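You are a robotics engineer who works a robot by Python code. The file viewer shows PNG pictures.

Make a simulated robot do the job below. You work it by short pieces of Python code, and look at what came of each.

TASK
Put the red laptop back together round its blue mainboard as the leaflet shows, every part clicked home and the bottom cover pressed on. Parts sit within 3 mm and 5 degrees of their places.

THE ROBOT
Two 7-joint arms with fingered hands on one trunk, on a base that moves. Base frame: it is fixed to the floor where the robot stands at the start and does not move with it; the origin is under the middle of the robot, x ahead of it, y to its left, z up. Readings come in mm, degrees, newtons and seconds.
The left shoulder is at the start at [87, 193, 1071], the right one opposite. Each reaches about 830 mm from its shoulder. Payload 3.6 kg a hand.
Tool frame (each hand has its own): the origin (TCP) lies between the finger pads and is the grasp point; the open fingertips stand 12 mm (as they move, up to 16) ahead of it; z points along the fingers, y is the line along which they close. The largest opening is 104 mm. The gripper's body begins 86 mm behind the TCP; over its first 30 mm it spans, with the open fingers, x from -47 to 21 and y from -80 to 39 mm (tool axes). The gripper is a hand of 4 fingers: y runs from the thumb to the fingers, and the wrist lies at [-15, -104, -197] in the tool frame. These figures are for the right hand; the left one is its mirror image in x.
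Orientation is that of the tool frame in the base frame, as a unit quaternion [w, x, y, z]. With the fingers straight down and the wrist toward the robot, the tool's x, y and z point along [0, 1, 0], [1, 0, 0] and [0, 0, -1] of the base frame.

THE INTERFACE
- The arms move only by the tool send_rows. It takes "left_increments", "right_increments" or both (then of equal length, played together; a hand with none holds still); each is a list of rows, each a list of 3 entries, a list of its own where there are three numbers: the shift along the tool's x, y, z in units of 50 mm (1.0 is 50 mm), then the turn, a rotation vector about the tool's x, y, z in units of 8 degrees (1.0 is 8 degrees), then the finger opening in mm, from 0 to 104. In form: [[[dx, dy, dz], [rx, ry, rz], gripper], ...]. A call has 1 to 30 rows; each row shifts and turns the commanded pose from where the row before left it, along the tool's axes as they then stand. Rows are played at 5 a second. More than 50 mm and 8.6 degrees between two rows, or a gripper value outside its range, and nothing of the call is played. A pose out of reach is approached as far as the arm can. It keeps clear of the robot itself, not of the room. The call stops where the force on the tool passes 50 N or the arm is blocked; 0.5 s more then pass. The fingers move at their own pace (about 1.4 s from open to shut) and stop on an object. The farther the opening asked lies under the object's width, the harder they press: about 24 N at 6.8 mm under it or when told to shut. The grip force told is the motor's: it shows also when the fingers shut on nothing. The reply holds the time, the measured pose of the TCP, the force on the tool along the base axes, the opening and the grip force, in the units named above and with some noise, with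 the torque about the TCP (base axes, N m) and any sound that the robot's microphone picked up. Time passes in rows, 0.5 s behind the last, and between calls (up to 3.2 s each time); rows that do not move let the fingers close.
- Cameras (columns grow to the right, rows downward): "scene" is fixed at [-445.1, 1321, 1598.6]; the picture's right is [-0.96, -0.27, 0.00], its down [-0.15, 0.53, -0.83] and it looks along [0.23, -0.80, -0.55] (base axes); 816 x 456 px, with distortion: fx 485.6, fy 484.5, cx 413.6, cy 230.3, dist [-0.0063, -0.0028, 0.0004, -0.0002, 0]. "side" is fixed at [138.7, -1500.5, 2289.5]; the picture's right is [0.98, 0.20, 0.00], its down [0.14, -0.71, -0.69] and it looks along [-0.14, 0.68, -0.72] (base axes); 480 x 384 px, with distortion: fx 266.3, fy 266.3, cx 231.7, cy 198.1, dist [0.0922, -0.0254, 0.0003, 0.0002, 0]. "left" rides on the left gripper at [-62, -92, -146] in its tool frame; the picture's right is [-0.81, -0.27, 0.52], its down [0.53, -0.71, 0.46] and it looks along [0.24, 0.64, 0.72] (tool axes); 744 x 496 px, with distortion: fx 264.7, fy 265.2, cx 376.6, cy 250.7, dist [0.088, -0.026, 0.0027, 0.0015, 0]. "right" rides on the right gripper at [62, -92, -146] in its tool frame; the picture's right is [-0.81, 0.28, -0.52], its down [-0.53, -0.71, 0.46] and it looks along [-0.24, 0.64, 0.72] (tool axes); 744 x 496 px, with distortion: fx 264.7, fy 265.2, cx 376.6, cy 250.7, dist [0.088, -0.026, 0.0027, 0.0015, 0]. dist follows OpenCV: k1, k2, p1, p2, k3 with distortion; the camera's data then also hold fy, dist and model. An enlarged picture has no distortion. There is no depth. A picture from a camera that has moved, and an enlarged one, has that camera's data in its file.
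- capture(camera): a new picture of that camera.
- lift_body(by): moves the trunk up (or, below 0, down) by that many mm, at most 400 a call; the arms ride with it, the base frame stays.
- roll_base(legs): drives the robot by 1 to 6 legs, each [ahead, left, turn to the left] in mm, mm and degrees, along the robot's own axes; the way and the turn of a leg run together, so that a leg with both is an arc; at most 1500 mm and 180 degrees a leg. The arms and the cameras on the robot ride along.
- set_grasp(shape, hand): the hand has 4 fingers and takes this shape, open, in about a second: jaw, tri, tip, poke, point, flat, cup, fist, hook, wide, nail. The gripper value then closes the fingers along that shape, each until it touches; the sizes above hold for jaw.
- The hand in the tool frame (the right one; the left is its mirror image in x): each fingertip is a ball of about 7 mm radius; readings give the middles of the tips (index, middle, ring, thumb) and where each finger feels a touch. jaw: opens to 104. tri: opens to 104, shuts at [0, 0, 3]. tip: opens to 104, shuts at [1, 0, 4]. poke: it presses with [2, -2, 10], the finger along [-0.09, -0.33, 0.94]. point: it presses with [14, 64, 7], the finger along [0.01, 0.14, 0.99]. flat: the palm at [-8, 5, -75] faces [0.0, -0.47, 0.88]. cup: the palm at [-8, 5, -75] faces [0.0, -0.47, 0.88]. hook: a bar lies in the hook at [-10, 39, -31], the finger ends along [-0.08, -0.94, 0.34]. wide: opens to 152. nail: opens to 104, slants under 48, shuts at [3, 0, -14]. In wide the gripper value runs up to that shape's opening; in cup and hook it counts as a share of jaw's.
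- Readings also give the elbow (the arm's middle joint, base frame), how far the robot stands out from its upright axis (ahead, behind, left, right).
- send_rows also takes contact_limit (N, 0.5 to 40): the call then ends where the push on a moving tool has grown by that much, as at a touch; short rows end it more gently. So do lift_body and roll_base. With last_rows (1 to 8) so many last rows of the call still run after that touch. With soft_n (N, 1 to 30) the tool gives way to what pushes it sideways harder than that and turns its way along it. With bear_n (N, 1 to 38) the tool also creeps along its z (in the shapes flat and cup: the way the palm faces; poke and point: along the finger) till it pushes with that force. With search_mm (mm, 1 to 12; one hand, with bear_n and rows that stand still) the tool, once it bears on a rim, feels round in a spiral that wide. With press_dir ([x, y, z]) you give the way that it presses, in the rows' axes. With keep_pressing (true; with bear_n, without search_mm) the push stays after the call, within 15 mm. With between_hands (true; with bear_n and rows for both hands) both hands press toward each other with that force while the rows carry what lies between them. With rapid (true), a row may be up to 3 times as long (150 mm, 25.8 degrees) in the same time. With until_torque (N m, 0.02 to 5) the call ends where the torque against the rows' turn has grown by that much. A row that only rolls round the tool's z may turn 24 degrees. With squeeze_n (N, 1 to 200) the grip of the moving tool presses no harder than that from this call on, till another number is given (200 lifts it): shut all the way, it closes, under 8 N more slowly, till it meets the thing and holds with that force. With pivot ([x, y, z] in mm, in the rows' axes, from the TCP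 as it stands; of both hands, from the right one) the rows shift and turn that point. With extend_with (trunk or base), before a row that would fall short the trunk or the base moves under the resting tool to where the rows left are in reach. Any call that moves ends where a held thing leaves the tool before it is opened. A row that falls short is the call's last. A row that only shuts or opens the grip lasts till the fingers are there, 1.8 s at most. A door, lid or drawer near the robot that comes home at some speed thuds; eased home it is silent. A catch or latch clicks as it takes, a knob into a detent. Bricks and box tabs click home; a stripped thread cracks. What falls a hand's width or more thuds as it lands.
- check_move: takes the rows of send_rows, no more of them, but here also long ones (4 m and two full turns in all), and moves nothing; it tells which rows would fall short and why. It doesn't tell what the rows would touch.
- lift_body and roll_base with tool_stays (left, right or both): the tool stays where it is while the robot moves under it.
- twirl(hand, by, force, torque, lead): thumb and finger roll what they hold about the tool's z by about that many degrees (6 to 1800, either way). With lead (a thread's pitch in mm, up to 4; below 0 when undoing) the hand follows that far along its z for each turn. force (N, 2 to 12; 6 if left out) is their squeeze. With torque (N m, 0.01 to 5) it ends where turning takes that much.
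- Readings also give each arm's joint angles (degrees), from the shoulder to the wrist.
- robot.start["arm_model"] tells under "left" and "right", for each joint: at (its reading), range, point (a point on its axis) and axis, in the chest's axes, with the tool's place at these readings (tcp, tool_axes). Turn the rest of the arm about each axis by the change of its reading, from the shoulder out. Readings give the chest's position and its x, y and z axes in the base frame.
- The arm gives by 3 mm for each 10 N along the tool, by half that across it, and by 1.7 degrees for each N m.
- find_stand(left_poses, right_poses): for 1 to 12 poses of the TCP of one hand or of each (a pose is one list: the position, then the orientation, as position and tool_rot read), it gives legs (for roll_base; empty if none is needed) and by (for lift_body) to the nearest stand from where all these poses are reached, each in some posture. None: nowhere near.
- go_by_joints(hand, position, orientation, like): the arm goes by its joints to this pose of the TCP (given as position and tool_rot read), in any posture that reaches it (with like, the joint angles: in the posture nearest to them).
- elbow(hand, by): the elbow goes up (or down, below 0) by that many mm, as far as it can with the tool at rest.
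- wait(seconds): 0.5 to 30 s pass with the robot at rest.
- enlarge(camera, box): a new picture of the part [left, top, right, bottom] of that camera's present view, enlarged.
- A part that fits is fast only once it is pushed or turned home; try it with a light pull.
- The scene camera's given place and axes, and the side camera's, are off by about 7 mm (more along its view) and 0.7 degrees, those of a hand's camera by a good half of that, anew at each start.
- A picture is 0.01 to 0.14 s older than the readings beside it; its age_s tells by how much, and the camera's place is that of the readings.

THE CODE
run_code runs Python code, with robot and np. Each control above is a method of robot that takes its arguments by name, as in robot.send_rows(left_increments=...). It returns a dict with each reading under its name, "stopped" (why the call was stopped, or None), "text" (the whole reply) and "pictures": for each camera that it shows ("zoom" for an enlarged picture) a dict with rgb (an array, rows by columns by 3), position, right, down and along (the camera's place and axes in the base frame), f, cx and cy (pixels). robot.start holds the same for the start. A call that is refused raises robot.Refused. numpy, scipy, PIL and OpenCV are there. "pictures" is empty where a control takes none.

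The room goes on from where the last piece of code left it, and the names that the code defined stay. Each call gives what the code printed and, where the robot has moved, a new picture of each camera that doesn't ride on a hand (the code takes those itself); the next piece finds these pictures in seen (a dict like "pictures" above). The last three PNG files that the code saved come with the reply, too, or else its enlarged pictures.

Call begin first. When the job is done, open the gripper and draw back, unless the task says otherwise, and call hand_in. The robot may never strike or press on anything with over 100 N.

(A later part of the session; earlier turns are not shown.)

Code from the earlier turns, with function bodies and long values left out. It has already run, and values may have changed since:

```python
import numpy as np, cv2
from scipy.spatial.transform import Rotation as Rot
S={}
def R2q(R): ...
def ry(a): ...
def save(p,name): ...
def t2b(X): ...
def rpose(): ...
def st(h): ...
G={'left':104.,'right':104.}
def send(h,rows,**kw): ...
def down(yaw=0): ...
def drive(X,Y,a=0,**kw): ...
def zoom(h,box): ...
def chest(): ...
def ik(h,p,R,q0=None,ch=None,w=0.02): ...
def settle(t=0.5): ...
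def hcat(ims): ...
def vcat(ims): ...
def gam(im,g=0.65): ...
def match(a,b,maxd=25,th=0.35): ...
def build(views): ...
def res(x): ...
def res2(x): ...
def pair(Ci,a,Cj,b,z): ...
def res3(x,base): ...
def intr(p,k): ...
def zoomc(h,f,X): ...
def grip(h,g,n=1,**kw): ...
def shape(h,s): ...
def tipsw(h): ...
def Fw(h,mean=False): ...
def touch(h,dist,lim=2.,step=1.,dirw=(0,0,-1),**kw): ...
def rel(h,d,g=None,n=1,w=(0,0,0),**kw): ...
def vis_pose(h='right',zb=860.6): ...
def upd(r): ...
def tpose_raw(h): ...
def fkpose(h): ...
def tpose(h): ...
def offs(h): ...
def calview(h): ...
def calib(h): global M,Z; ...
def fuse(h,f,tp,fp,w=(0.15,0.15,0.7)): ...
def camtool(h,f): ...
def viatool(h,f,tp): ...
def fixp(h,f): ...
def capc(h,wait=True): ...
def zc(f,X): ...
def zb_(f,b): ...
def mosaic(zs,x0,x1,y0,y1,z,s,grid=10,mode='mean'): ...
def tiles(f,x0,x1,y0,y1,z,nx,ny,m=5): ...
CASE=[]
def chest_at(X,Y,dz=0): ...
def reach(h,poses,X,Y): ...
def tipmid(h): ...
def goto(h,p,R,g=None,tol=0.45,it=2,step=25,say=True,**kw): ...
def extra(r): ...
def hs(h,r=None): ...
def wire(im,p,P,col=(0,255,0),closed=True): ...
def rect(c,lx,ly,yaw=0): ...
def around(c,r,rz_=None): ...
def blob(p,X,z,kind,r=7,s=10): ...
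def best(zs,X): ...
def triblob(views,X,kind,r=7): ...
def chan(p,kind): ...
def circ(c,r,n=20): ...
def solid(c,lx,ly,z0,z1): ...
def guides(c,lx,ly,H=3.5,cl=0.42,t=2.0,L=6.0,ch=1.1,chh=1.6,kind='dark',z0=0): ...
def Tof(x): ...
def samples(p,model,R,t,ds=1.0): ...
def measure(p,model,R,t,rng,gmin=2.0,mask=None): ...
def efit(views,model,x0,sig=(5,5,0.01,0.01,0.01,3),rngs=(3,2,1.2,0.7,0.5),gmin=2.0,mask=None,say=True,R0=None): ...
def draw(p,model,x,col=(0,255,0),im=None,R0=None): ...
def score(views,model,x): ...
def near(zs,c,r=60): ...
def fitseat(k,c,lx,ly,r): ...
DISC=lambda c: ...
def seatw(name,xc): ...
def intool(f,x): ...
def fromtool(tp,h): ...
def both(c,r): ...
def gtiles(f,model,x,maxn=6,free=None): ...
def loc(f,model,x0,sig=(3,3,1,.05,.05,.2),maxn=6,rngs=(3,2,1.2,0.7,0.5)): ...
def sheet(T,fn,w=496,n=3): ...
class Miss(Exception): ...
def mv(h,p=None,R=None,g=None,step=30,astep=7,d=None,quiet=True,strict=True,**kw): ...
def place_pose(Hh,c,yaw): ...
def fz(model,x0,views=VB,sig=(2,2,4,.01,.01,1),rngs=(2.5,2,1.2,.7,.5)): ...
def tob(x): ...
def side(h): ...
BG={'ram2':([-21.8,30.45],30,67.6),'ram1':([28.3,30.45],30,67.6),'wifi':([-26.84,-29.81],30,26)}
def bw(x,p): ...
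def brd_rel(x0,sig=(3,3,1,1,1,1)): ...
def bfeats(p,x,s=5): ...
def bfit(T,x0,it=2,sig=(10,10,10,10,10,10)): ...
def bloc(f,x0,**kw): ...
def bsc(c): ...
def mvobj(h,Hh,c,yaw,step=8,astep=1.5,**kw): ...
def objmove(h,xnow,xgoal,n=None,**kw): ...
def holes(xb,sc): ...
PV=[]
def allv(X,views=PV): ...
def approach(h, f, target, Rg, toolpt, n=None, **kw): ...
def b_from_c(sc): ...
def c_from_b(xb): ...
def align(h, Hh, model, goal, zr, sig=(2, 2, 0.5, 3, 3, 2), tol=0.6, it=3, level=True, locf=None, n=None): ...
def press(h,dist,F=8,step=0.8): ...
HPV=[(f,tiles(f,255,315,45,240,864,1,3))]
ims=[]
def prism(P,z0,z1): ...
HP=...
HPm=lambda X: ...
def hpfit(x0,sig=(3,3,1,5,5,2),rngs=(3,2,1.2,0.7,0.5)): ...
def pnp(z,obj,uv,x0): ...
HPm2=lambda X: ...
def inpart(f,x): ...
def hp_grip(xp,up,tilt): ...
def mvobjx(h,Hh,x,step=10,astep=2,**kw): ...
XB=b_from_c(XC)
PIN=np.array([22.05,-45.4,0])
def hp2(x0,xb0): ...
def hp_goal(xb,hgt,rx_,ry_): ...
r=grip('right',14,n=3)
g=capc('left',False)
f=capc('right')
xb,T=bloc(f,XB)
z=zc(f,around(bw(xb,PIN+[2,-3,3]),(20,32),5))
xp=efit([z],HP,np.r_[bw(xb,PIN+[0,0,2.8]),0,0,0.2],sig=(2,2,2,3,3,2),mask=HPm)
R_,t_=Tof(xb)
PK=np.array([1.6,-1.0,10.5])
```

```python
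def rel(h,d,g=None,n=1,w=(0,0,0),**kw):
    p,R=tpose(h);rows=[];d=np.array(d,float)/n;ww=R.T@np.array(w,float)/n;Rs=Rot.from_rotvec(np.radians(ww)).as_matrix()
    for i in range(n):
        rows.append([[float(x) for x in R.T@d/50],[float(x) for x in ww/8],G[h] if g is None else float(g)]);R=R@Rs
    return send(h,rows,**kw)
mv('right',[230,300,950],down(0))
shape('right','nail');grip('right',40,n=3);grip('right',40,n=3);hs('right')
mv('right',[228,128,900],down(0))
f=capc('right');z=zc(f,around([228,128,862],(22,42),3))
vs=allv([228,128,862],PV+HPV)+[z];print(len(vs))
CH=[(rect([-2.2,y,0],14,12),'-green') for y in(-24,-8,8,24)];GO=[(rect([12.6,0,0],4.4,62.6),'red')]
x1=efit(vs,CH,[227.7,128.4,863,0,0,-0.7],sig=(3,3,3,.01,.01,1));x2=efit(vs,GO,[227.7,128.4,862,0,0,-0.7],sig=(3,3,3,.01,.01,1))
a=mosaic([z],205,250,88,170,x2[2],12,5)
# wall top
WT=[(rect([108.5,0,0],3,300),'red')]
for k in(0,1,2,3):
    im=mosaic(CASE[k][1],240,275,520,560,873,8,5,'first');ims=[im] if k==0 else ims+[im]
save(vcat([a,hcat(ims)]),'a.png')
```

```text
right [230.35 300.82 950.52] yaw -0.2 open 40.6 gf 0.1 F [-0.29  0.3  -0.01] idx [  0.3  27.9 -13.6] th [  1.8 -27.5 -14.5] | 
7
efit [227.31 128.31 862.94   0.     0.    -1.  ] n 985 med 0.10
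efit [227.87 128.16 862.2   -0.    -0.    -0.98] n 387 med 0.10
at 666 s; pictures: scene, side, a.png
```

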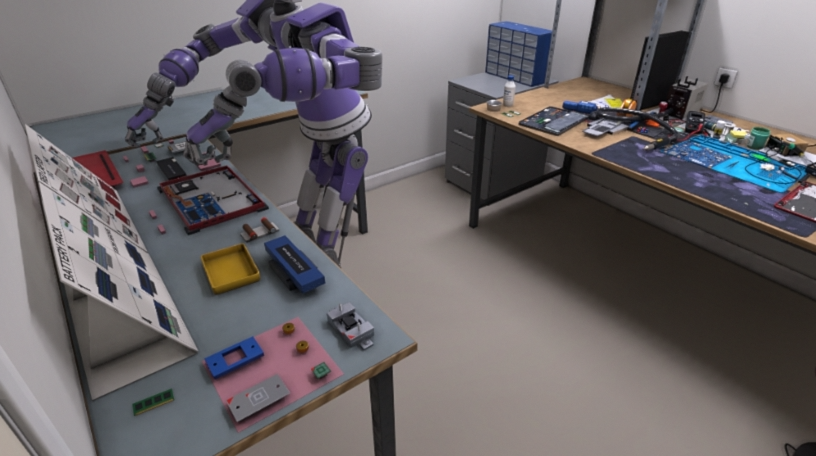

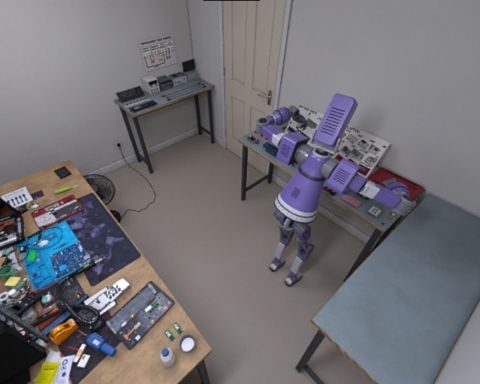

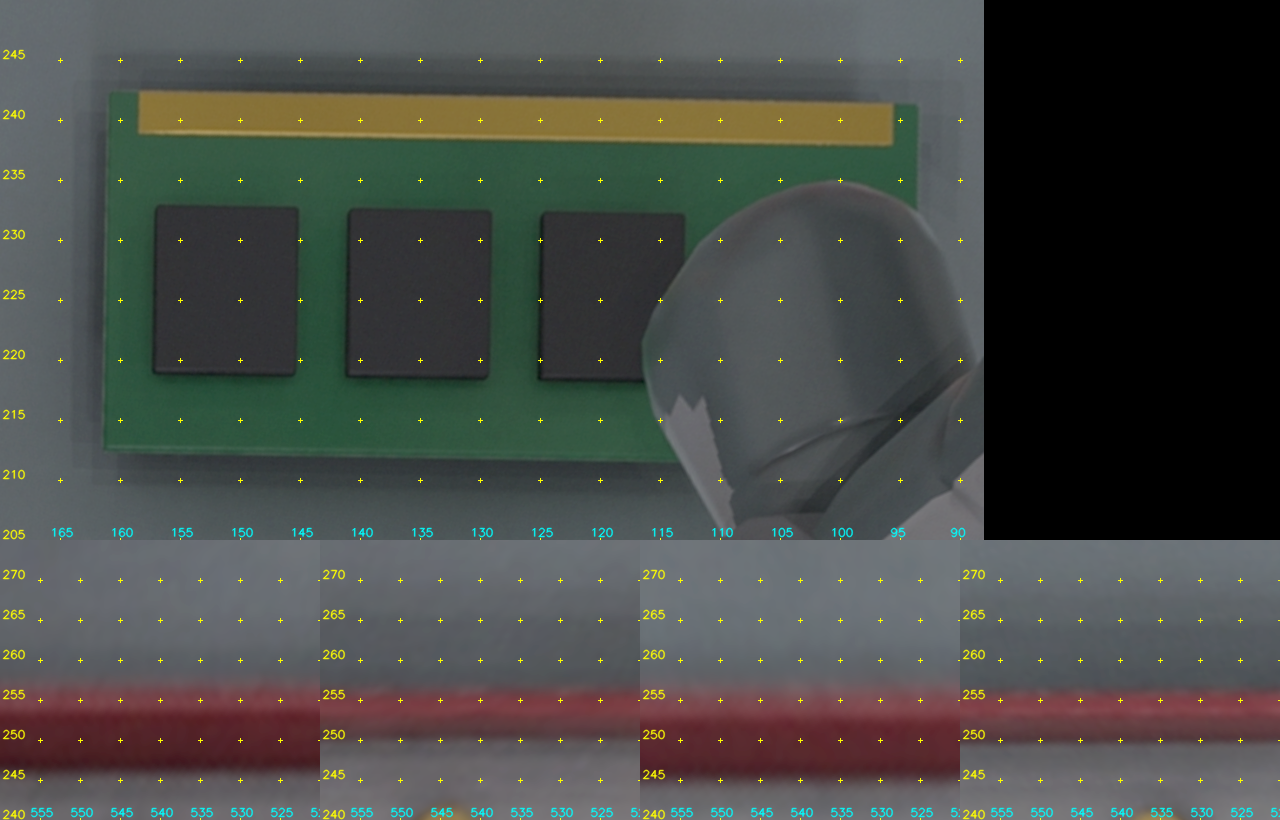

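```python
RAM=[(solid([-1.7,y],14,12,0.1,0.85),'-green') for y in(-24,-8,8,24)]+[(solid([0,0],30,67.6,-1.0,0),'green')]+[(rect([13.25,0,0.1],3.5,63),'red')]
def pfit(model,x0,r,h='right',sig=(3,3,1,4,4,2),rngs=(3,2,1.2,0.7,0.5),mask=None):
    f=capc(h);z=zc(f,around(x0[:3],r,3));x=efit([z],model,x0,sig=sig,rngs=rngs,mask=mask);return f,z,x
xr=efit([z],RAM,[227,127.4,862,0,0,-1],sig=(3,3,.7,.01,.01,1));print(f['tp'][0])
NT=np.array([1.8,0,-8.0])
approach('right',f,bw(xr,[0,0,8]),down(xr[5]),NT)
f,z,xr=pfit(RAM,xr,(22,40),sig=(3,3,.7,.01,.01,1))
r=approach('right',f,bw(xr,[0,0,-0.5]),down(xr[5]),NT,n=6,contact_limit=2.5);hs('right',r)
f,z,xr=pfit(RAM,xr,(22,40),sig=(3,3,.7,.01,.01,1));print(intool(f,xr)[0])
r=grip('right',10,squeeze_n=5);r=grip('right',10,n=3);hs('right',r)
f,z,xr=pfit(RAM,xr,(22,40),sig=(3,3,2,8,8,3));HR=intool(f,xr);print(HR[0],HR[1][:,2]);a=draw(z,RAM,xr)
r=rel('right',[0,0,8],n=4);r=settle(2);hs('right',r)
f,z,xr=pfit(RAM,fromtool(tpose('right'),HR),(22,40),sig=(3,3,2,8,8,3));HR=intool(f,xr);print(HR[0],HR[1][:,2])
save(hcat([a,draw(z,RAM,xr)]),'a.png')
```

```text
efit [227.25 127.11 861.47  -0.     0.    -0.98] n 347 med 0.07
[226.17 128.19 899.08]
efit [227.78 127.51 862.21  -0.     0.    -0.99] n 366 med 0.07
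right [228.11 124.69 854.07] yaw -1.1 open 40.4 gf 0.1 F [ 1.22 -0.45 -0.6 ] idx [  0.3  27.9 -13.6] th [  1.8 -27.5 -14.5] |  
efit [228.   127.44 862.5   -0.     0.    -0.96] n 348 med 0.06
[ 2.72 -0.16 -8.3 ]
right [227.66 124.74 853.9 ] yaw -1.1 open 22.5 gf 4.9 F [-0.37 -0.09  0.96] idx [  2.6  17.4 -13.1] th [  2.  -21.8 -14.3] |  left_mean force: [-0.1, -0.02, -0.13] | right_mean force: [-0.15, -0.35, 0.96] | right_touch: [[-0.3, 13.0, -7.5], -, -, [2.8, -16.8, -8.6]]
efit [225.89 128.17 862.37  -0.18   0.79  -2.69] n 329 med 0.05
[ 3.27 -1.87 -8.16] [ 0.01  0.02 -1.  ]
right [227.73 124.86 861.94] yaw -1.1 open 22.9 gf 5.4 F [-0.03  0.1  -0.1 ] idx [  2.6  17.4 -13.1] th [  1.2 -21.1 -15.2] |  left_mean force: [0.02, 0.08, 0.07] | right_mean force: [-0.1, 0.04, -0.1] | right_touch: [[-1.0, 12.9, -7.6], -, -, [1.7, -15.7, -8.5]]
efit [226.11 127.96 870.13   1.35   1.17  -2.52] n 332 med 0.05
[ 3.13 -1.72 -8.15] [-0.02  0.02 -1.  ]
at 675 s; pictures: scene, side, a.png
```

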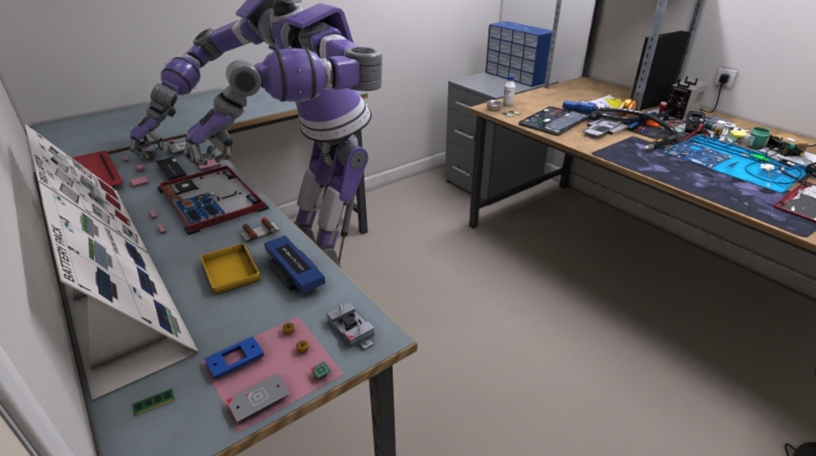

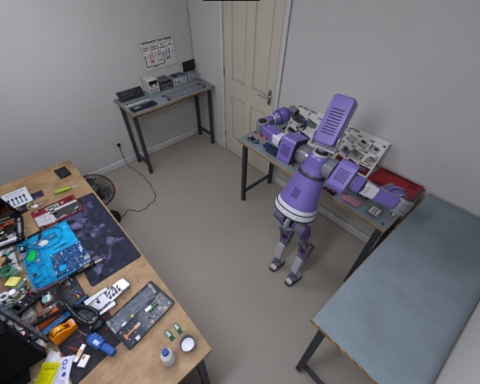

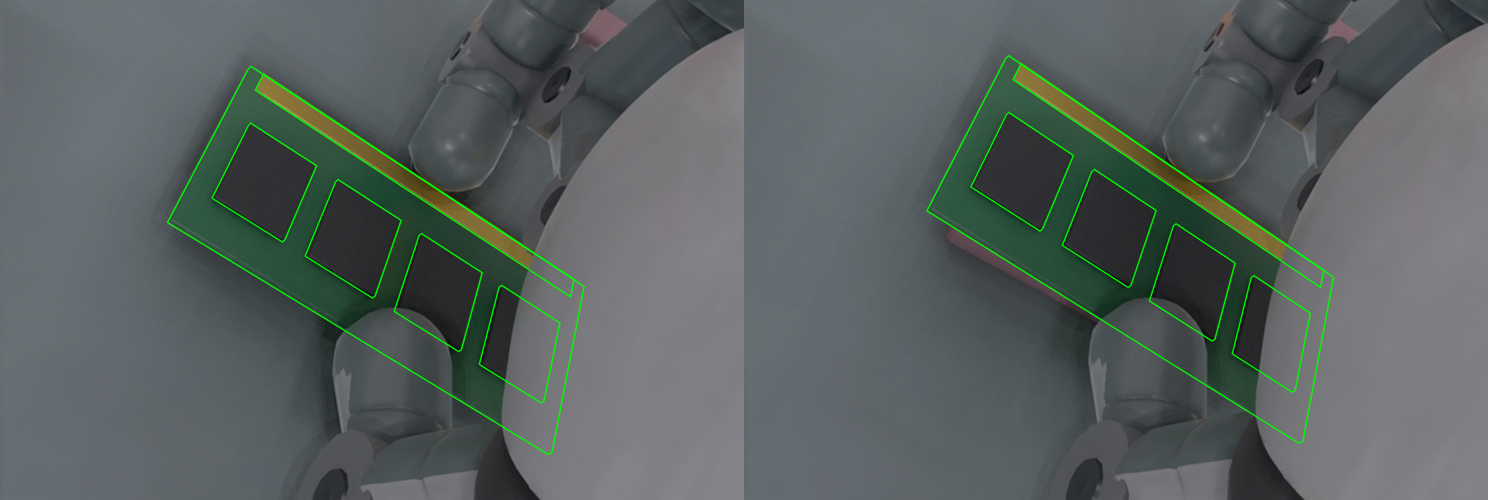

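```python
rel('right',[0,0,45],n=6)
mv('right',[200,300,915],tpose('right')[1],step=15)
drive(-275,600)
BSEAT={k:(bsc(list(c)+[0])[:2],a,b) for k,(c,a,b) in BG.items()}
BGM={k:guides(c,a,b,H=5.8,chh=1.5,kind='-blue') for k,(c,a,b) in BSEAT.items()}
def bgoal(xb,name,hgt,lean=0):
    Rb,tb=Tof(xb);return np.r_[tb+Rb@np.r_[BSEAT[name][0],hgt],np.degrees(Rot.from_matrix(Rb@ry(-lean)).as_rotvec())]
def inb(xb,x):
    Rb,tb=Tof(xb);Ro,to=Tof(x);return np.r_[Rb.T@(to-tb),np.degrees(Rot.from_matrix(Rb.T@Ro).as_rotvec())]
mvobjx('right',HR,bgoal(XB,'ram1',40,7),step=15)
mvobjx('right',HR,bgoal(XB,'ram1',20,7),step=8)
f,z,xr=pfit(RAM,fromtool(tpose('right'),HR),(22,40),sig=(3,3,1,8,8,3));HR=intool(f,xr);print(HR[0],HR[1][:,2])
xb,T=bloc(f,XB);print(inb(xb,xr)-np.r_[BSEAT['ram1'][0],0,0,0,0])
for k in BGM:
    x=efit(T,BGM[k],xb,sig=(1,1,.01,.01,.01,.01),rngs=(1.5,1,.5),say=False);print(k,BSEAT[k][0],x[:2]-xb[:2])
save(draw(z,RAM,xr,im=draw(z,sum(BGM.values(),[]),xb,(255,0,0))),'a.png')
```

```text
base [-272.46  592.57   -0.35] None right_touch: [[-1.2, 13.3, -8.0], -, -, [0.7, -17.1, -7.4]]
efit [225.03 649.26 882.34   2.59  -8.56  -0.29] n 308 med 0.06
[ 3.52 -2.33 -8.06] [-0.06 -0.   -1.  ]
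bfit [195.19 616.23 862.18   0.09   0.02   0.31] 648 med 0.054
[ 1.82  2.66 20.13  2.48 -8.59 -0.59]
ram2 [-22.17  30.24] [-0.13  0.22]
ram1 [28.19 30.24] [-0.06  0.18]
wifi [-27.23 -30.33] [-0.07  0.73]
at 686 s; pictures: scene, side, a.png
```

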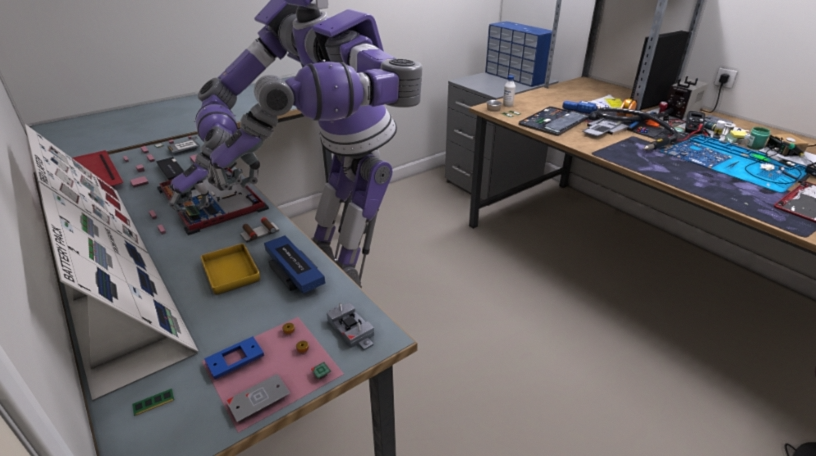

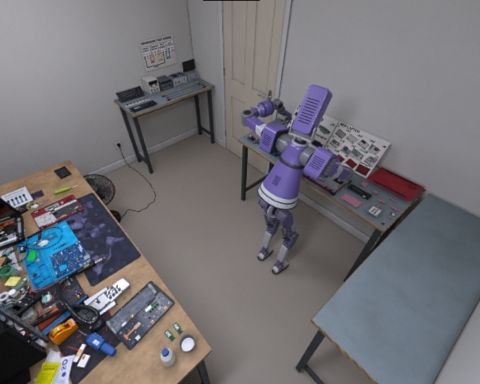

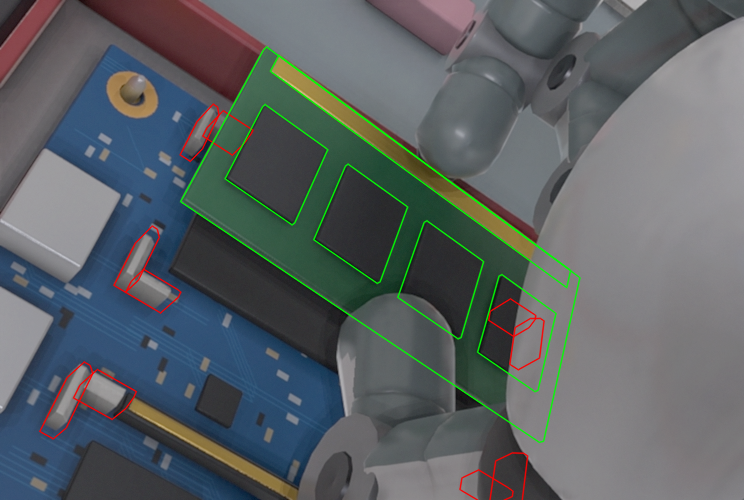

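```python
BSEAT['ram1']=(np.array([28.1,30.4]),30,67.6);BSEAT['ram2']=(np.array([-22.25,30.4]),30,67.6)
def balign(model,Hh,name,hgt,lean,r,it=3,tol=0.5,mask=None,sig=(3,3,.7,6,6,3),yaw=True):
    for i in range(it+1):
        f,z,x=pfit(model,fromtool(tpose('right'),Hh),r,sig=sig,mask=mask);Hh=intool(f,x)
        xb,T=bloc(f,XB);g=bgoal(xb,name,hgt,lean)
        if not yaw: g[3:]=x[3:]
        d=inb(xb,x)-inb(xb,g);print('   off',d,'F',Fw('right',True))
        if i==it or (np.linalg.norm(d[:2])<tol and abs(d[5])<0.7 and abs(d[2])<1.5 and np.abs(d[3:5]).max()<2): break
        rr=objmove('right',x,g,contact_limit=3)
        if rr['stopped']: hs('right',rr)
    return f,z,x,xb,Hh
f,z,xr,xb,HR=balign(RAM,HR,'ram1',11.5,7,(22,40))
r=touch('right',8,1.8,0.4);hs('right',r)
f,z,xr,xb,HR=balign(RAM,HR,'ram1',0,7,(22,40),it=0)
save(draw(z,RAM,xr,im=draw(z,sum(BGM.values(),[]),xb,(255,0,0))),'a.png')
```

```text
efit [225.01 649.   882.35   2.57  -8.49  -0.32] n 306 med 0.06
bfit [195.17 616.09 862.16   0.06   0.02   0.3 ] 679 med 0.053
   off [ 1.9   2.38  8.66  2.49 -1.51 -0.61] F [-0.03 -0.22  0.53]
efit [223.15 645.8  873.97  -0.14  -5.97   0.48] n 301 med 0.06
bfit [195.53 615.87 861.92   0.06   0.06   0.21] 694 med 0.054
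   off [-0.39 -0.55  0.55 -0.21  0.97  0.28] F [ 0.01  0.35 -0.25]
efit [223.07 646.88 873.27  -0.11  -6.72   0.44] n 303 med 0.05
bfit [195.38 615.64 862.19   0.02   0.05   0.2 ] 631 med 0.049
   off [-0.3   0.74 -0.41 -0.14  0.23  0.24] F [-0.26  0.01  0.03]
efit [223.58 645.47 873.62  -1.55  -6.7    1.92] n 303 med 0.06
bfit [195.55 616.17 862.36   0.03   0.04   0.27] 679 med 0.056
   off [ 0.05 -1.23 -0.23 -1.59  0.26  1.65] F [0.48 0.16 0.12]
touch [226.03 642.52 861.18] F [0.96 0.23 0.  ] M [ 0.01  0.02 -0.02] open 23.7 | stopped in row 14 (right hand): the force on the tool changed by as much as was asked; the commanded pose now lies on the row's line, as far along as the tool got | right_touch: [[-2.5, 13.1, -8.1], -, -, [-0.1, -15.7, -7.5]]
right [226.03 642.52 861.18] yaw 1.9 open 23.7 gf 4.6 F [0.96 0.23 0.  ] idx [  2.6  17.4 -13.1] th [  1.8 -21.5 -16.2] | stopped in row 14 (right hand): the force on the tool changed by as much as was asked; the commanded pose now lies on th right_touch: [[-2.5, 13.1, -8.1], -, -, [-0.1, -15.7, -7.5]]
efit [223.46 644.94 868.77  -1.99  -7.9    1.03] n 317 med 0.06
bfit [195.62 615.25 861.91   0.05  -0.04   0.21] 581 med 0.050
   off [-0.15 -0.8   6.82 -2.05 -0.86  0.83] F [0.29 0.15 1.39]
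at 695 s; pictures: scene, side, a.png
```

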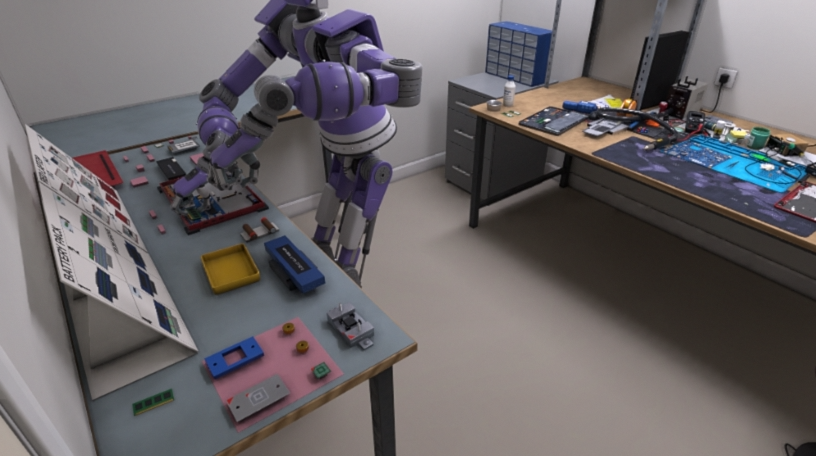

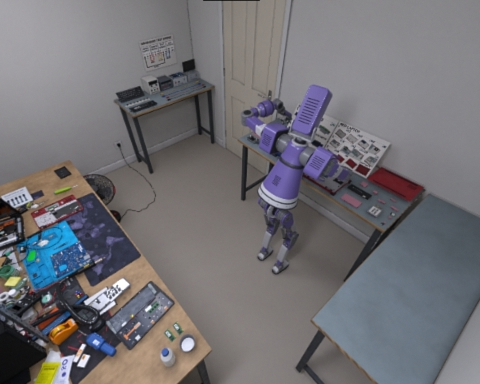

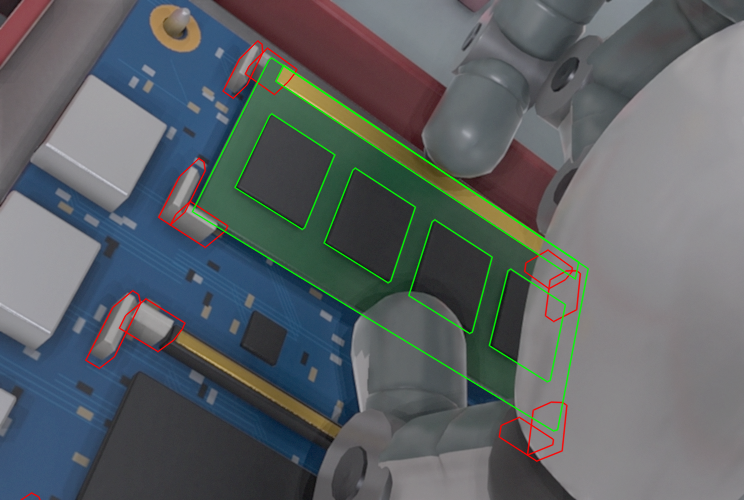

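```python
r=rel('right',[0,0.6,0.2],n=2);hs('right',r)
r=grip('right',28,n=3);hs('right',r);r=grip('right',34,n=3);hs('right',r)
r=rel('right',[0,0,25],n=5);hs('right',r)
f=capc('right');xb,T=bloc(f,XB)
z=zc(f,around(bw(xb,[28,30,2]),(22,42),3));xr=efit([z],RAM,bgoal(xb,'ram1',3),sig=(3,3,2,6,6,3));print(inb(xb,xr)-np.r_[BSEAT['ram1'][0],0,0,0,0])
save(draw(z,RAM,xr,im=draw(z,sum(BGM.values(),[]),xb,(255,0,0))),'a.png')
```

```text
right [226.58 642.18 861.86] yaw 2.0 open 23.0 gf 4.8 F [ 0.5  0.  -0.2] idx [  2.6  17.4 -13.1] th [  2.2 -21.5 -13.7] |  right_touch: [[-2.4, 13.7, -8.3], -, -, [1.5, -16.1, -8.3]]
right [226.3  641.71 861.04] yaw 1.9 open 29.1 gf 0.1 F [0.31 0.16 0.69] idx [  1.8  22.1 -12.2] th [  2.1 -23.6 -14.2] |  left_mean force: [-0.09, -0.11, -0.09] | right_mean force: [0.06, 0.34, 0.69] | right_touch: [-, -, -, [0.2, -34.0, -8.3]]
right [225.89 641.85 862.47] yaw 1.9 open 36.6 gf 0.0 F [-0.11  0.11  1.66] idx [  2.1  24.8 -14.3] th [  2.5 -28.8 -14. ] |  left_mean force: [-0.12, -0.06, 0.13] | right_mean force: [-0.15, -0.02, 1.66] | right_touch: [-, -, -, [2.2, -34.0, -8.5]]
right [226.42 642.51 886.58] yaw 1.9 open 35.0 gf 0.1 F [ 0.3 -0.4  0.4] idx [  2.1  24.8 -14.3] th [  0.7 -25.2 -14.5] |  
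bfit [195.47 616.22 862.3    0.01  -0.     0.27] 657 med 0.052
efit [223.52 646.29 866.29  -0.33   1.03   0.38] n 302 med 0.04
[ 0.09 -0.46  3.99 -0.34  1.03  0.11]
at 700 s; pictures: scene, side, a.png
```

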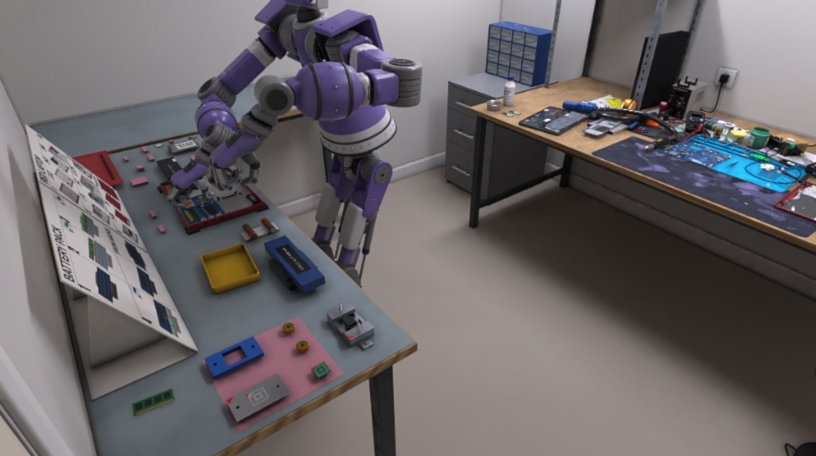

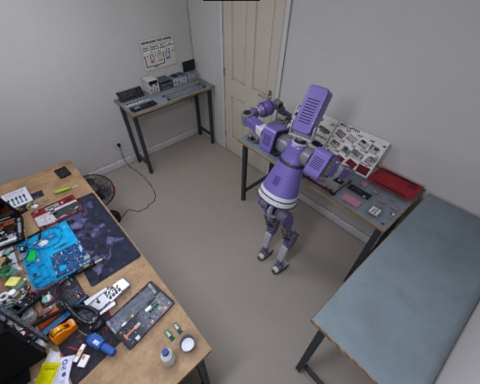

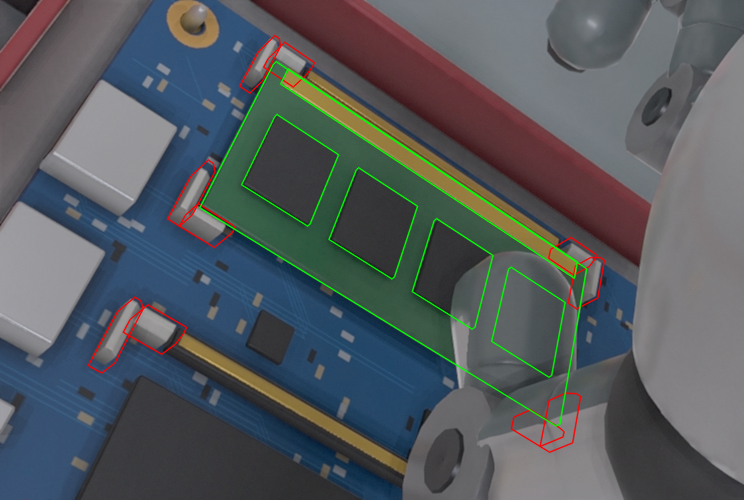

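```python
print(st('right')); print(st('left')); print(rpose())
```

```text
        [35, 35, 38],
        [35, 35, 37],
        [35, 34, 37]],

       [[78, 83, 88],
        [77, 81, 86],
        [75, 79, 84],
        ...,
        [34, 34, 37],
        [34, 35, 37],
        [35, 34, 37]]], shape=(500, 744, 3), dtype=uint8), 'tp': (array([170.18, 192.25, 961.24]), array([[ 0.34,  0.94,  0.01],
       [ 0.94, -0.34, -0.  ],
       [ 0.  ,  0.  , -1.  ]])), 'hand': 'right', 'tips': array([[  0.6,  27. ,   4.3],
       [ -9.2,  -3.9, -46.6],
       [-25.3,  -7.1, -56.3],
       [  0.6, -28.2,   3.4]])}, {'position': array([ 108.46,  280.56, 1099.79]), 'right': array([-0.02, -0.85,  0.52]), 'down': array([-0.85, -0.26, -0.46]), 'along': array([ 0.53, -0.45, -0.72]), 'f': 1771.6, 'cx': 96.7, 'cy': 265.0, 'age_s': 0.036, 'rgb': array([[[ 42,  41,  42],
        [ 41,  40,  43],
        [ 40,  38,  43],
        ...,
        [ 46,  34,  62],
        [ 44,  31,  60],
        [ 46,  32,  62]],

       [[ 43,  42,  43],
        [ 43,  41,  44],
        [ 42,  41,  45],
        ...,
        [ 46,  33,  61],
        [ 46,  33,  61],
        [ 46,  32,  61]],

       [[ 43,  42,  44],
        [ 43,  42,  45],
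        [ 42,  40,  44],
        ...,
        [ 45,  31,  60],
        [ 45,  32,  60],
        [ 44,  31,  60]],

       ...,

       [[ 20,  20,  22],
        [ 20,  21,  22],
        [ 20,  21,  22],
        ...,
        [103, 102, 106],
        [108, 107, 111],
        [110, 108, 112]],

       [[ 20,  20,  21],
        [ 19,  20,  22],
        [ 20,  20,  22],
        ...,
        [103, 102, 107],
        [107, 107, 111],
        [108, 107, 112]],

       [[ 20,  20,  22],
        [ 19,  20,  22],
        [ 20,  21,  22],
        ...,
        [103, 102, 106],
        [108, 106, 112],
        [111, 110, 116]]], shape=(500, 744, 3), dtype=uint8), 'tp': (array([170.18, 192.25, 961.24]), array([[ 0.34,  0.94,  0.01],
       [ 0.94, -0.34, -0.  ],
       [ 0.  ,  0.  , -1.  ]])), 'hand': 'right', 'tips': array([[  0.6,  27. ,   4.3],
       [ -9.2,  -3.9, -46.6],
       [-25.3,  -7.1, -56.3],
       [  0.6, -28.2,   3.4]])}, {'position': array([ 108.46,  280.56, 1099.79]), 'right': array([-0.02, -0.85,  0.52]), 'down': array([-0.85, -0.26, -0.46]), 'along': array([ 0.53, -0.45, -0.72]), 'f': 1584.4, 'cx': 482.8, 'cy': 379.3, 'age_s': 0.036, 'rgb': array([[[ 50,  49,  53],
        [ 50,  48,  53],
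        [ 49,  46,  51],
        ...,
        [ 99,  34,  39],
        [101,  35,  40],
        [100,  35,  39]],

       [[ 52,  50,  54],
        [ 51,  49,  53],
        [ 52,  50,  54],
        ...,
        [ 99,  33,  38],
        [101,  35,  40],
        [100,  35,  39]],

       [[ 52,  49,  53],
        [ 51,  49,  53],
        [ 52,  50,  54],
        ...,
        [101,  34,  39],
        [101,  34,  40],
        [101,  35,  39]],

       ...,

       [[ 53,  58,  60],
        [ 53,  58,  60],
        [ 52,  57,  59],
        ...,
        [ 36,  41,  42],
        [ 35,  40,  41],
        [ 36,  40,  41]],

       [[ 53,  58,  59],
        [ 53,  58,  59],
        [ 52,  57,  59],
        ...,
        [ 36,  40,  41],
        [ 36,  40,  42],
        [ 35,  39,  40]],

       [[ 52,  58,  59],
        [ 52,  58,  60],
        [ 52,  57,  60],
        ...,
        [ 36,  41,  42],
        [ 36,  40,  42],
        [ 35,  39,  41]]], shape=(500, 744, 3), dtype=uint8), 'tp': (array([170.18, 192.25, 961.24]), array([[ 0.34,  0.94,  0.01],
       [ 0.94, -0.34, -0.  ],
       [ 0.  ,  0.  , -1.  ]])), 'hand': 'right', 'tips': array([[  0.6,  27. ,   4.3],
       [ -9.2,  -3.9, -46.6],
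       [-25.3,  -7.1, -56.3],
       [  0.6, -28.2,   3.4]])}, {'position': array([ 108.46,  280.56, 1099.79]), 'right': array([-0.02, -0.85,  0.52]), 'down': array([-0.85, -0.26, -0.46]), 'along': array([ 0.53, -0.45, -0.72]), 'f': 1394.7, 'cx': 873.9, 'cy': 493.4, 'age_s': 0.036, 'rgb': array([[[107, 105, 107],
        [110, 108, 109],
        [ 88,  85,  88],
        ...,
        [ 98,  35,  38],
        [ 98,  34,  38],
        [ 96,  32,  37]],

       [[109, 106, 108],
        [106, 104, 105],
        [ 69,  67,  70],
        ...,
        [ 98,  33,  38],
        [ 97,  33,  37],
        [ 97,  33,  38]],

       [[109, 105, 108],
        [ 98,  95,  97],
        [ 55,  53,  55],
        ...,
        [ 98,  32,  38],
        [ 97,  32,  38],
        [ 97,  32,  38]],

       ...,

       [[ 62,  67,  71],
        [ 62,  68,  72],
        [ 61,  67,  71],
        ...,
        [ 58,  64,  67],
        [ 56,  62,  65],
        [ 56,  61,  64]],

       [[ 64,  70,  73],
        [ 62,  69,  72],
        [ 61,  68,  70],
        ...,
        [ 57,  63,  67],
        [ 56,  62,  66],
        [ 57,  62,  66]],

       [[ 64,  70,  72],
        [ 62,  69,  71],
        [ 63,  70,  72],
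        ...,
        [ 57,  63,  67],
        [ 56,  61,  66],
        [ 57,  60,  66]]], shape=(500, 744, 3), dtype=uint8), 'tp': (array([170.18, 192.25, 961.24]), array([[ 0.34,  0.94,  0.01],
       [ 0.94, -0.34, -0.  ],
       [ 0.  ,  0.  , -1.  ]])), 'hand': 'right', 'tips': array([[  0.6,  27. ,   4.3],
       [ -9.2,  -3.9, -46.6],
       [-25.3,  -7.1, -56.3],
       [  0.6, -28.2,   3.4]])}, {'position': array([ 108.46,  280.56, 1099.79]), 'right': array([-0.02, -0.85,  0.52]), 'down': array([-0.85, -0.26, -0.46]), 'along': array([ 0.53, -0.45, -0.72]), 'f': 1186.1, 'cx': 1246.7, 'cy': 603.5, 'age_s': 0.036, 'rgb': array([[[76, 82, 88],
        [76, 83, 88],
        [72, 80, 85],
        ...,
        [85, 24, 29],
        [87, 25, 30],
        [86, 24, 29]],

       [[75, 81, 86],
        [76, 83, 88],
        [74, 81, 86],
        ...,
        [86, 26, 30],
        [86, 26, 30],
        [86, 25, 29]],

       [[76, 81, 86],
        [74, 81, 86],
        [75, 82, 87],
        ...,
        [84, 24, 29],
        [86, 25, 30],
        [85, 25, 30]],

       ...,

       [[60, 66, 71],
        [61, 66, 71],
        [61, 65, 69],
        ...,
        [49, 54, 57],
        [51, 55, 59],
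        [50, 54, 58]],

       [[62, 67, 71],
        [63, 67, 71],
        [62, 66, 70],
        ...,
        [51, 55, 59],
        [51, 55, 59],
        [52, 56, 59]],

       [[64, 67, 71],
        [62, 66, 70],
        [63, 67, 71],
        ...,
        [50, 55, 59],
        [51, 55, 59],
        [51, 55, 58]]], shape=(500, 744, 3), dtype=uint8), 'tp': (array([170.18, 192.25, 961.24]), array([[ 0.34,  0.94,  0.01],
       [ 0.94, -0.34, -0.  ],
       [ 0.  ,  0.  , -1.  ]])), 'hand': 'right', 'tips': array([[  0.6,  27. ,   4.3],
       [ -9.2,  -3.9, -46.6],
       [-25.3,  -7.1, -56.3],
       [  0.6, -28.2,   3.4]])}])])
approach (h, f, target, Rg, toolpt, n=None, **kw)
b_from_c (sc)
c_from_b (xb)
align (h, Hh, model, goal, zr, sig=(2, 2, 0.5, 3, 3, 2), tol=0.6, it=3, level=True, locf=None, n=None)
prism (P, z0, z1)
HPm (X)
hpfit (x0, sig=(3, 3, 1, 5, 5, 2), rngs=(3, 2, 1.2, 0.7, 0.5))
pnp (z, obj, uv, x0)
HPm2 (X)
inpart (f, x)
hp_grip (xp, up, tilt)
mvobjx (h, Hh, x, step=10, astep=2, **kw)
hp2 (x0, xb0)
hp_goal (xb, hgt, rx_, ry_)
pfit (model, x0, r, h='right', sig=(3, 3, 1, 4, 4, 2), rngs=(3, 2, 1.2, 0.7, 0.5), mask=None)
bgoal (xb, name, hgt, lean=0)
inb (xb, x)
balign (model, Hh, name, hgt, lean, r, it=3, tol=0.5, mask=None, sig=(3, 3, 0.7, 6, 6, 3), yaw=True)
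right p [226.17 643.07 886.81] yaw 1.9 z [ 0.14 -0.05 -0.99] open 35.0 gf 0.0 F [ 0.62 -0.16  0.3 ] M [-0.01 -0.02  0.01] J [69.3, 12.9, -85.2, 91.2, 10.3, -80.3, 79.7] stop None
None
left p [ 186.   1034.48 1100.22] yaw -10.0 z [-0. -0. -1.] open 14.9 gf 0.0 F [-0.58  0.44  0.  ] M [ 0.01 -0.    0.01] J [89.1, 88.0, -70.2, 99.8, 88.8, -57.0, 2.4] stop None
None
[-272.44  592.71   -0.35]
at 700 s; pictures: none, as the robot has not moved
```

```python
r=rel('right',[0,0,40],n=4);hs('right',r)
r=mv('right',[222,646,935],down(0));hs('right',r)
shape('right','poke')
f=capc('right');xb,T=bloc(f,XB)
z=zc(f,around(xr[:3],42,3));xr=efit([z],RAM,xr,sig=(3,3,1,4,4,2))
print(xb,xr,inb(xb,xr))
save(hcat([gam(f['rgb']),draw(z,RAM,xr)]),'a.png')
```

```text
right [226.21 642.37 926.22] yaw 1.9 open 34.9 gf 0.0 F [ 0.44 -0.42  0.2 ] idx [  2.1  24.8 -14.3] th [  0.7 -25.2 -14.5] |  
right [222.58 646.51 935.55] yaw -0.1 open 34.9 gf 0.1 F [0.18 0.26 1.2 ] idx [  2.1  24.8 -14.3] th [  0.7 -25.2 -14.5] |  
bfit [195.06 616.27 861.83  -0.     0.03   0.24] 963 med 0.040
efit [223.   646.44 865.9   -0.53   1.62   0.3 ] n 431 med 0.05
[195.06 616.27 861.83  -0.     0.03   0.24] [223.   646.44 865.9   -0.53   1.62   0.3 ] [28.07 30.05  4.08 -0.52  1.58  0.06]
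at 704 s; pictures: scene, side, a.png
```

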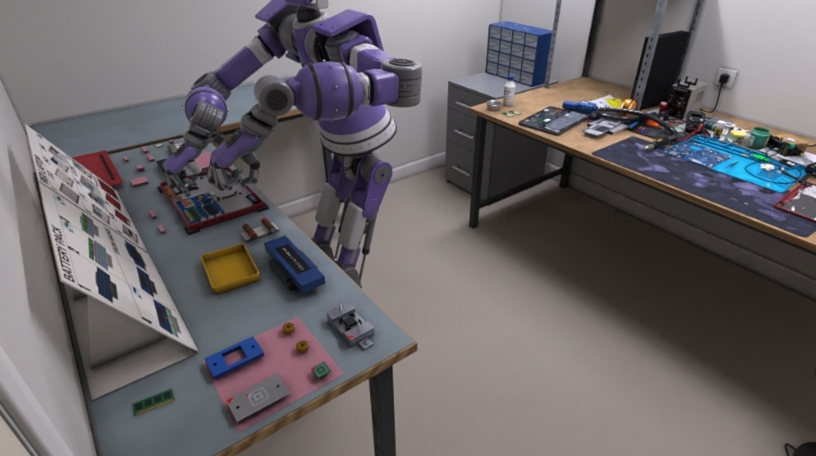

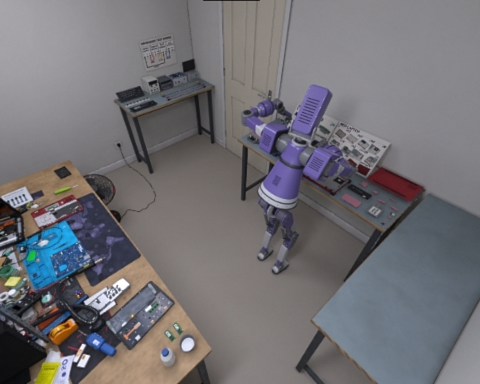

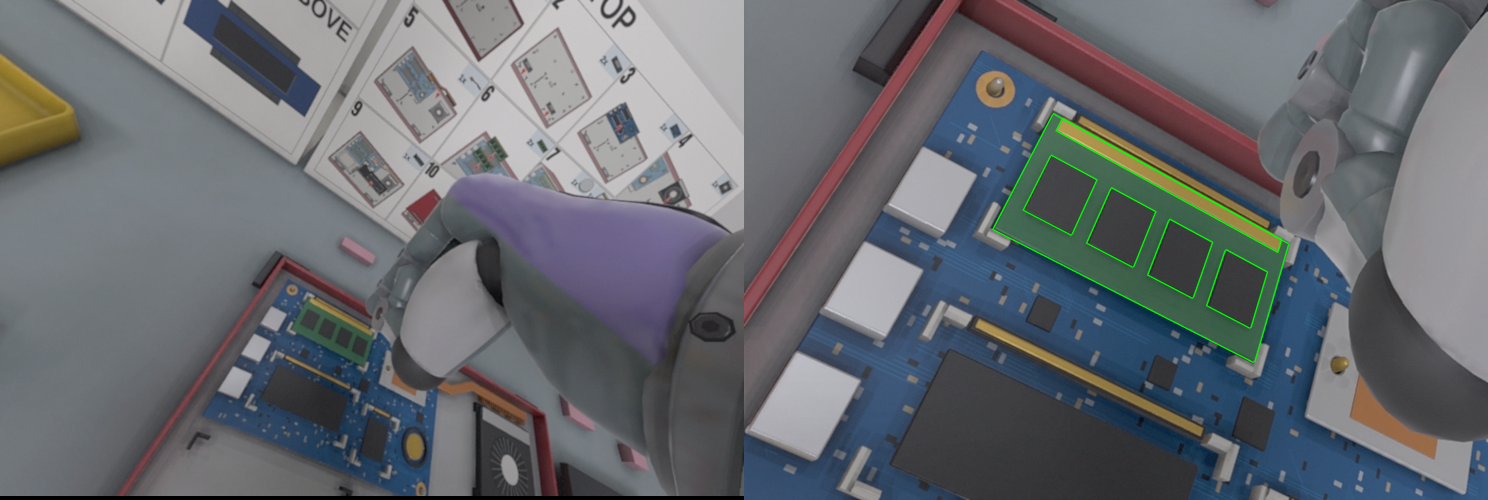

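```python
r=approach('right',f,xr[:3]+[0,0,10],down(0),PK,contact_limit=3);hs('right',r)
sn=press('right',14,F=10);print(sn);hs('right')
r=rel('right',[0,0,50],n=5)
f=capc('right');xb,T=bloc(f,XB)
z=zc(f,around(xr[:3],42,3));xr=efit([z],RAM,xr,sig=(3,3,2,4,4,2))
print(xb,xr,inb(xb,xr))
save(hcat([gam(z['rgb']),draw(z,RAM,xr)]),'a.png')
```

```text
right [223.7  642.64 885.9 ] yaw -0.0 open 0.0 gf 0.0 F [-0.04  0.22  0.4 ] idx [ 1.6 -0.8  2.7] th [  6.7  -2.9 -41. ] |  
touch [224.48 642.97 879.74] F [-0.82  0.25  1.1 ] M [ 0.02  0.01 -0.02] open 0.0 | stopped in row 12 (right hand): the force on the tool changed by as much as was asked; the commanded pose now lies on the row's line, as far along as the tool got | right_touch: [[5.1, 2.7, 10.7], -, -, -] | heard: snap
  after [224.32 643.66 879.29] [-0.92  0.05  4.2 ] right_touch: [[5.1, 4.0, 11.5], -, -, -]
True
right [224.32 643.66 879.29] yaw -0.0 open 0.0 gf 0.1 F [-0.92  0.05  4.2 ] idx [ 1.7 -0.1  2.9] th [  6.7  -2.9 -41. ] | 
bfit [195.51 614.48 861.54  -0.03   0.04   0.24] 895 med 0.041
efit [223.38 644.91 865.68  -0.59   1.78   0.28] n 417 med 0.05
[195.51 614.48 861.54  -0.03   0.04   0.24] [223.38 644.91 865.68  -0.59   1.78   0.28] [27.99 30.31  4.18 -0.55  1.74  0.04]
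at 712 s; pictures: scene, side, a.png
```

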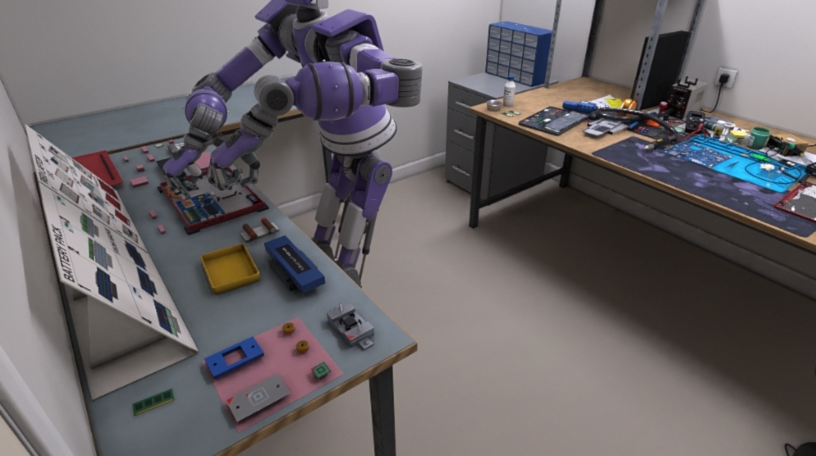

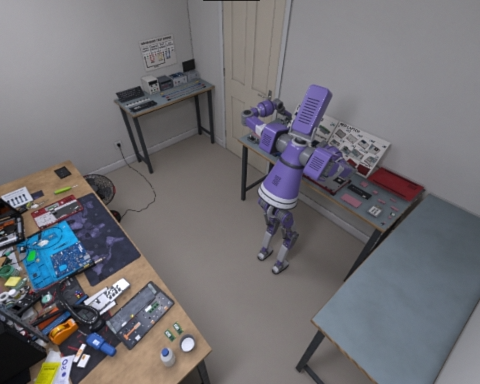

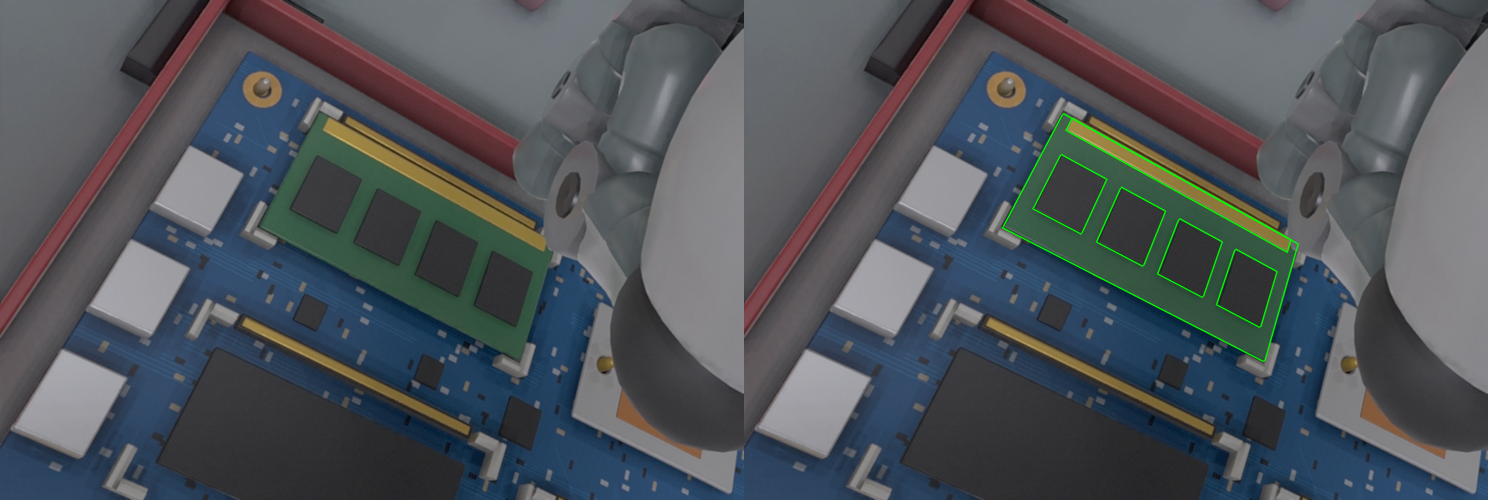

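```python
r=mv('right',[170,560,1080],down(0));hs('right',r)
RTB=np.array([t2b(np.array(e,float))-t2b(np.zeros(3)) for e in np.eye(3)]).T;print(RTB)
def bp(p,R): return [float(x) for x in t2b(np.array(p,float))]+[float(x) for x in R2q(RTB@R)]
P=[bp([470,1265,855],down(-90)),bp([470,1265,950],down(-90)),bp([400,1300,1050],down(-90))]
r=robot.find_stand(left_poses=P);print(r['text'])
print(chest())
for X in(-200,-230,-270):
  for Y in(950,1000,1050,1100,1150):
    print(X,Y,[ (round(float(e),1),round(float(m),1)) for e,m in [ik('left',np.array(p,float),down(-90),ch=chest_at(X,Y))[1:] for p in([470,1265,850],[400,1300,1050])]])
print([l for l in S['text'].split('\n')][:20] if 'text' in S else S.keys())
```

```text
right [ 169.81  559.95 1079.85] yaw -0.1 open 0.0 gf 0.0 F [ 0.04 -0.22 -0.4 ] idx [ 2.2 -1.3  2.7] th [  6.7  -2.9 -41. ] |  
[[ 0.61 -0.8   0.  ]
 [ 0.8   0.61  0.  ]
 [ 0.    0.    1.  ]]
legs: [[225.0, 450.0, 0.0]]
by: -200.0
(array([-262.33,  594.11, 1284.4 ]), array([[ 0.97,  0.  ,  0.26],
       [-0.  ,  1.  , -0.  ],
       [-0.26,  0.  ,  0.97]]))
-200 950 [(79.6, 9.1), (23.3, 9.2)]
-200 1000 [(71.1, 9.1), (11.9, 9.3)]
-200 1050 [(64.7, 9.1), (2.6, 10.0)]
-200 1100 [(60.5, 9.2), (0.1, 24.6)]
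-200 1150 [(58.6, 9.2), (0.1, 28.6)]
-230 950 [(97.3, 9.1), (40.1, 9.2)]
-230 1000 [(89.1, 9.1), (29.1, 9.2)]
-230 1050 [(82.9, 9.1), (20.3, 9.2)]
-230 1100 [(79.0, 9.1), (13.7, 9.3)]
-230 1150 [(77.3, 9.1), (9.5, 9.4)]
-270 950 [(121.7, 9.1), (62.6, 9.2)]
-270 1000 [(113.9, 9.1), (52.2, 9.2)]
-270 1050 [(108.1, 9.1), (43.9, 9.2)]
-270 1100 [(104.4, 9.1), (37.7, 9.2)]
-270 1150 [(103.0, 9.1), (33.7, 9.2)]
['time: 713.5', 'left_position: [168.2, 545.5, 1101.1]', 'left_tool_rot: [0.001, 0.401, 0.916, -0.002]', 'left_ft_force: [0.1, -0.2, 0.3]', 'left_moment: [0.02, 0.02, 0.02]', 'left_opening: 14.9', 'left_finger_force: 0.2', 'left_shape: nail', 'left_fingertips: [[-2.6, 15.2, -13.1], [8.4, -3.7, -46.6], [25.6, -7.4, -54.9], [-2.8, -14.8, -15.0]]', 'left_joint angles: [89.0, 87.9, -70.3, 99.7, 88.7, -56.9, 2.4]', 'left_elbow: [-118.2, 277.5, 1282.3]', 'right_position: [534.8, 245.6, 1080.0]', 'right_tool_rot: [0.0, 0.32, 0.947, 0.005]', 'right_ft_force: [0.2, -0.1, -0.4]', 'right_moment: [0.01, -0.01, -0.01]', 'right_opening: 0.0', 'right_finger_force: 0.0', 'right_shape: poke', 'right_fingertips: [[2.2, -1.3, 2.7], [-8.1, -4.3, -46.9], [-25.4, -7.2, -54.3], [6.7, -2.9, -41.0]]', 'right_joint angles: [81.0, 28.1, -64.9, 122.7, 39.4, -105.7, 74.5]']
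at 713 s; pictures: scene, side
```

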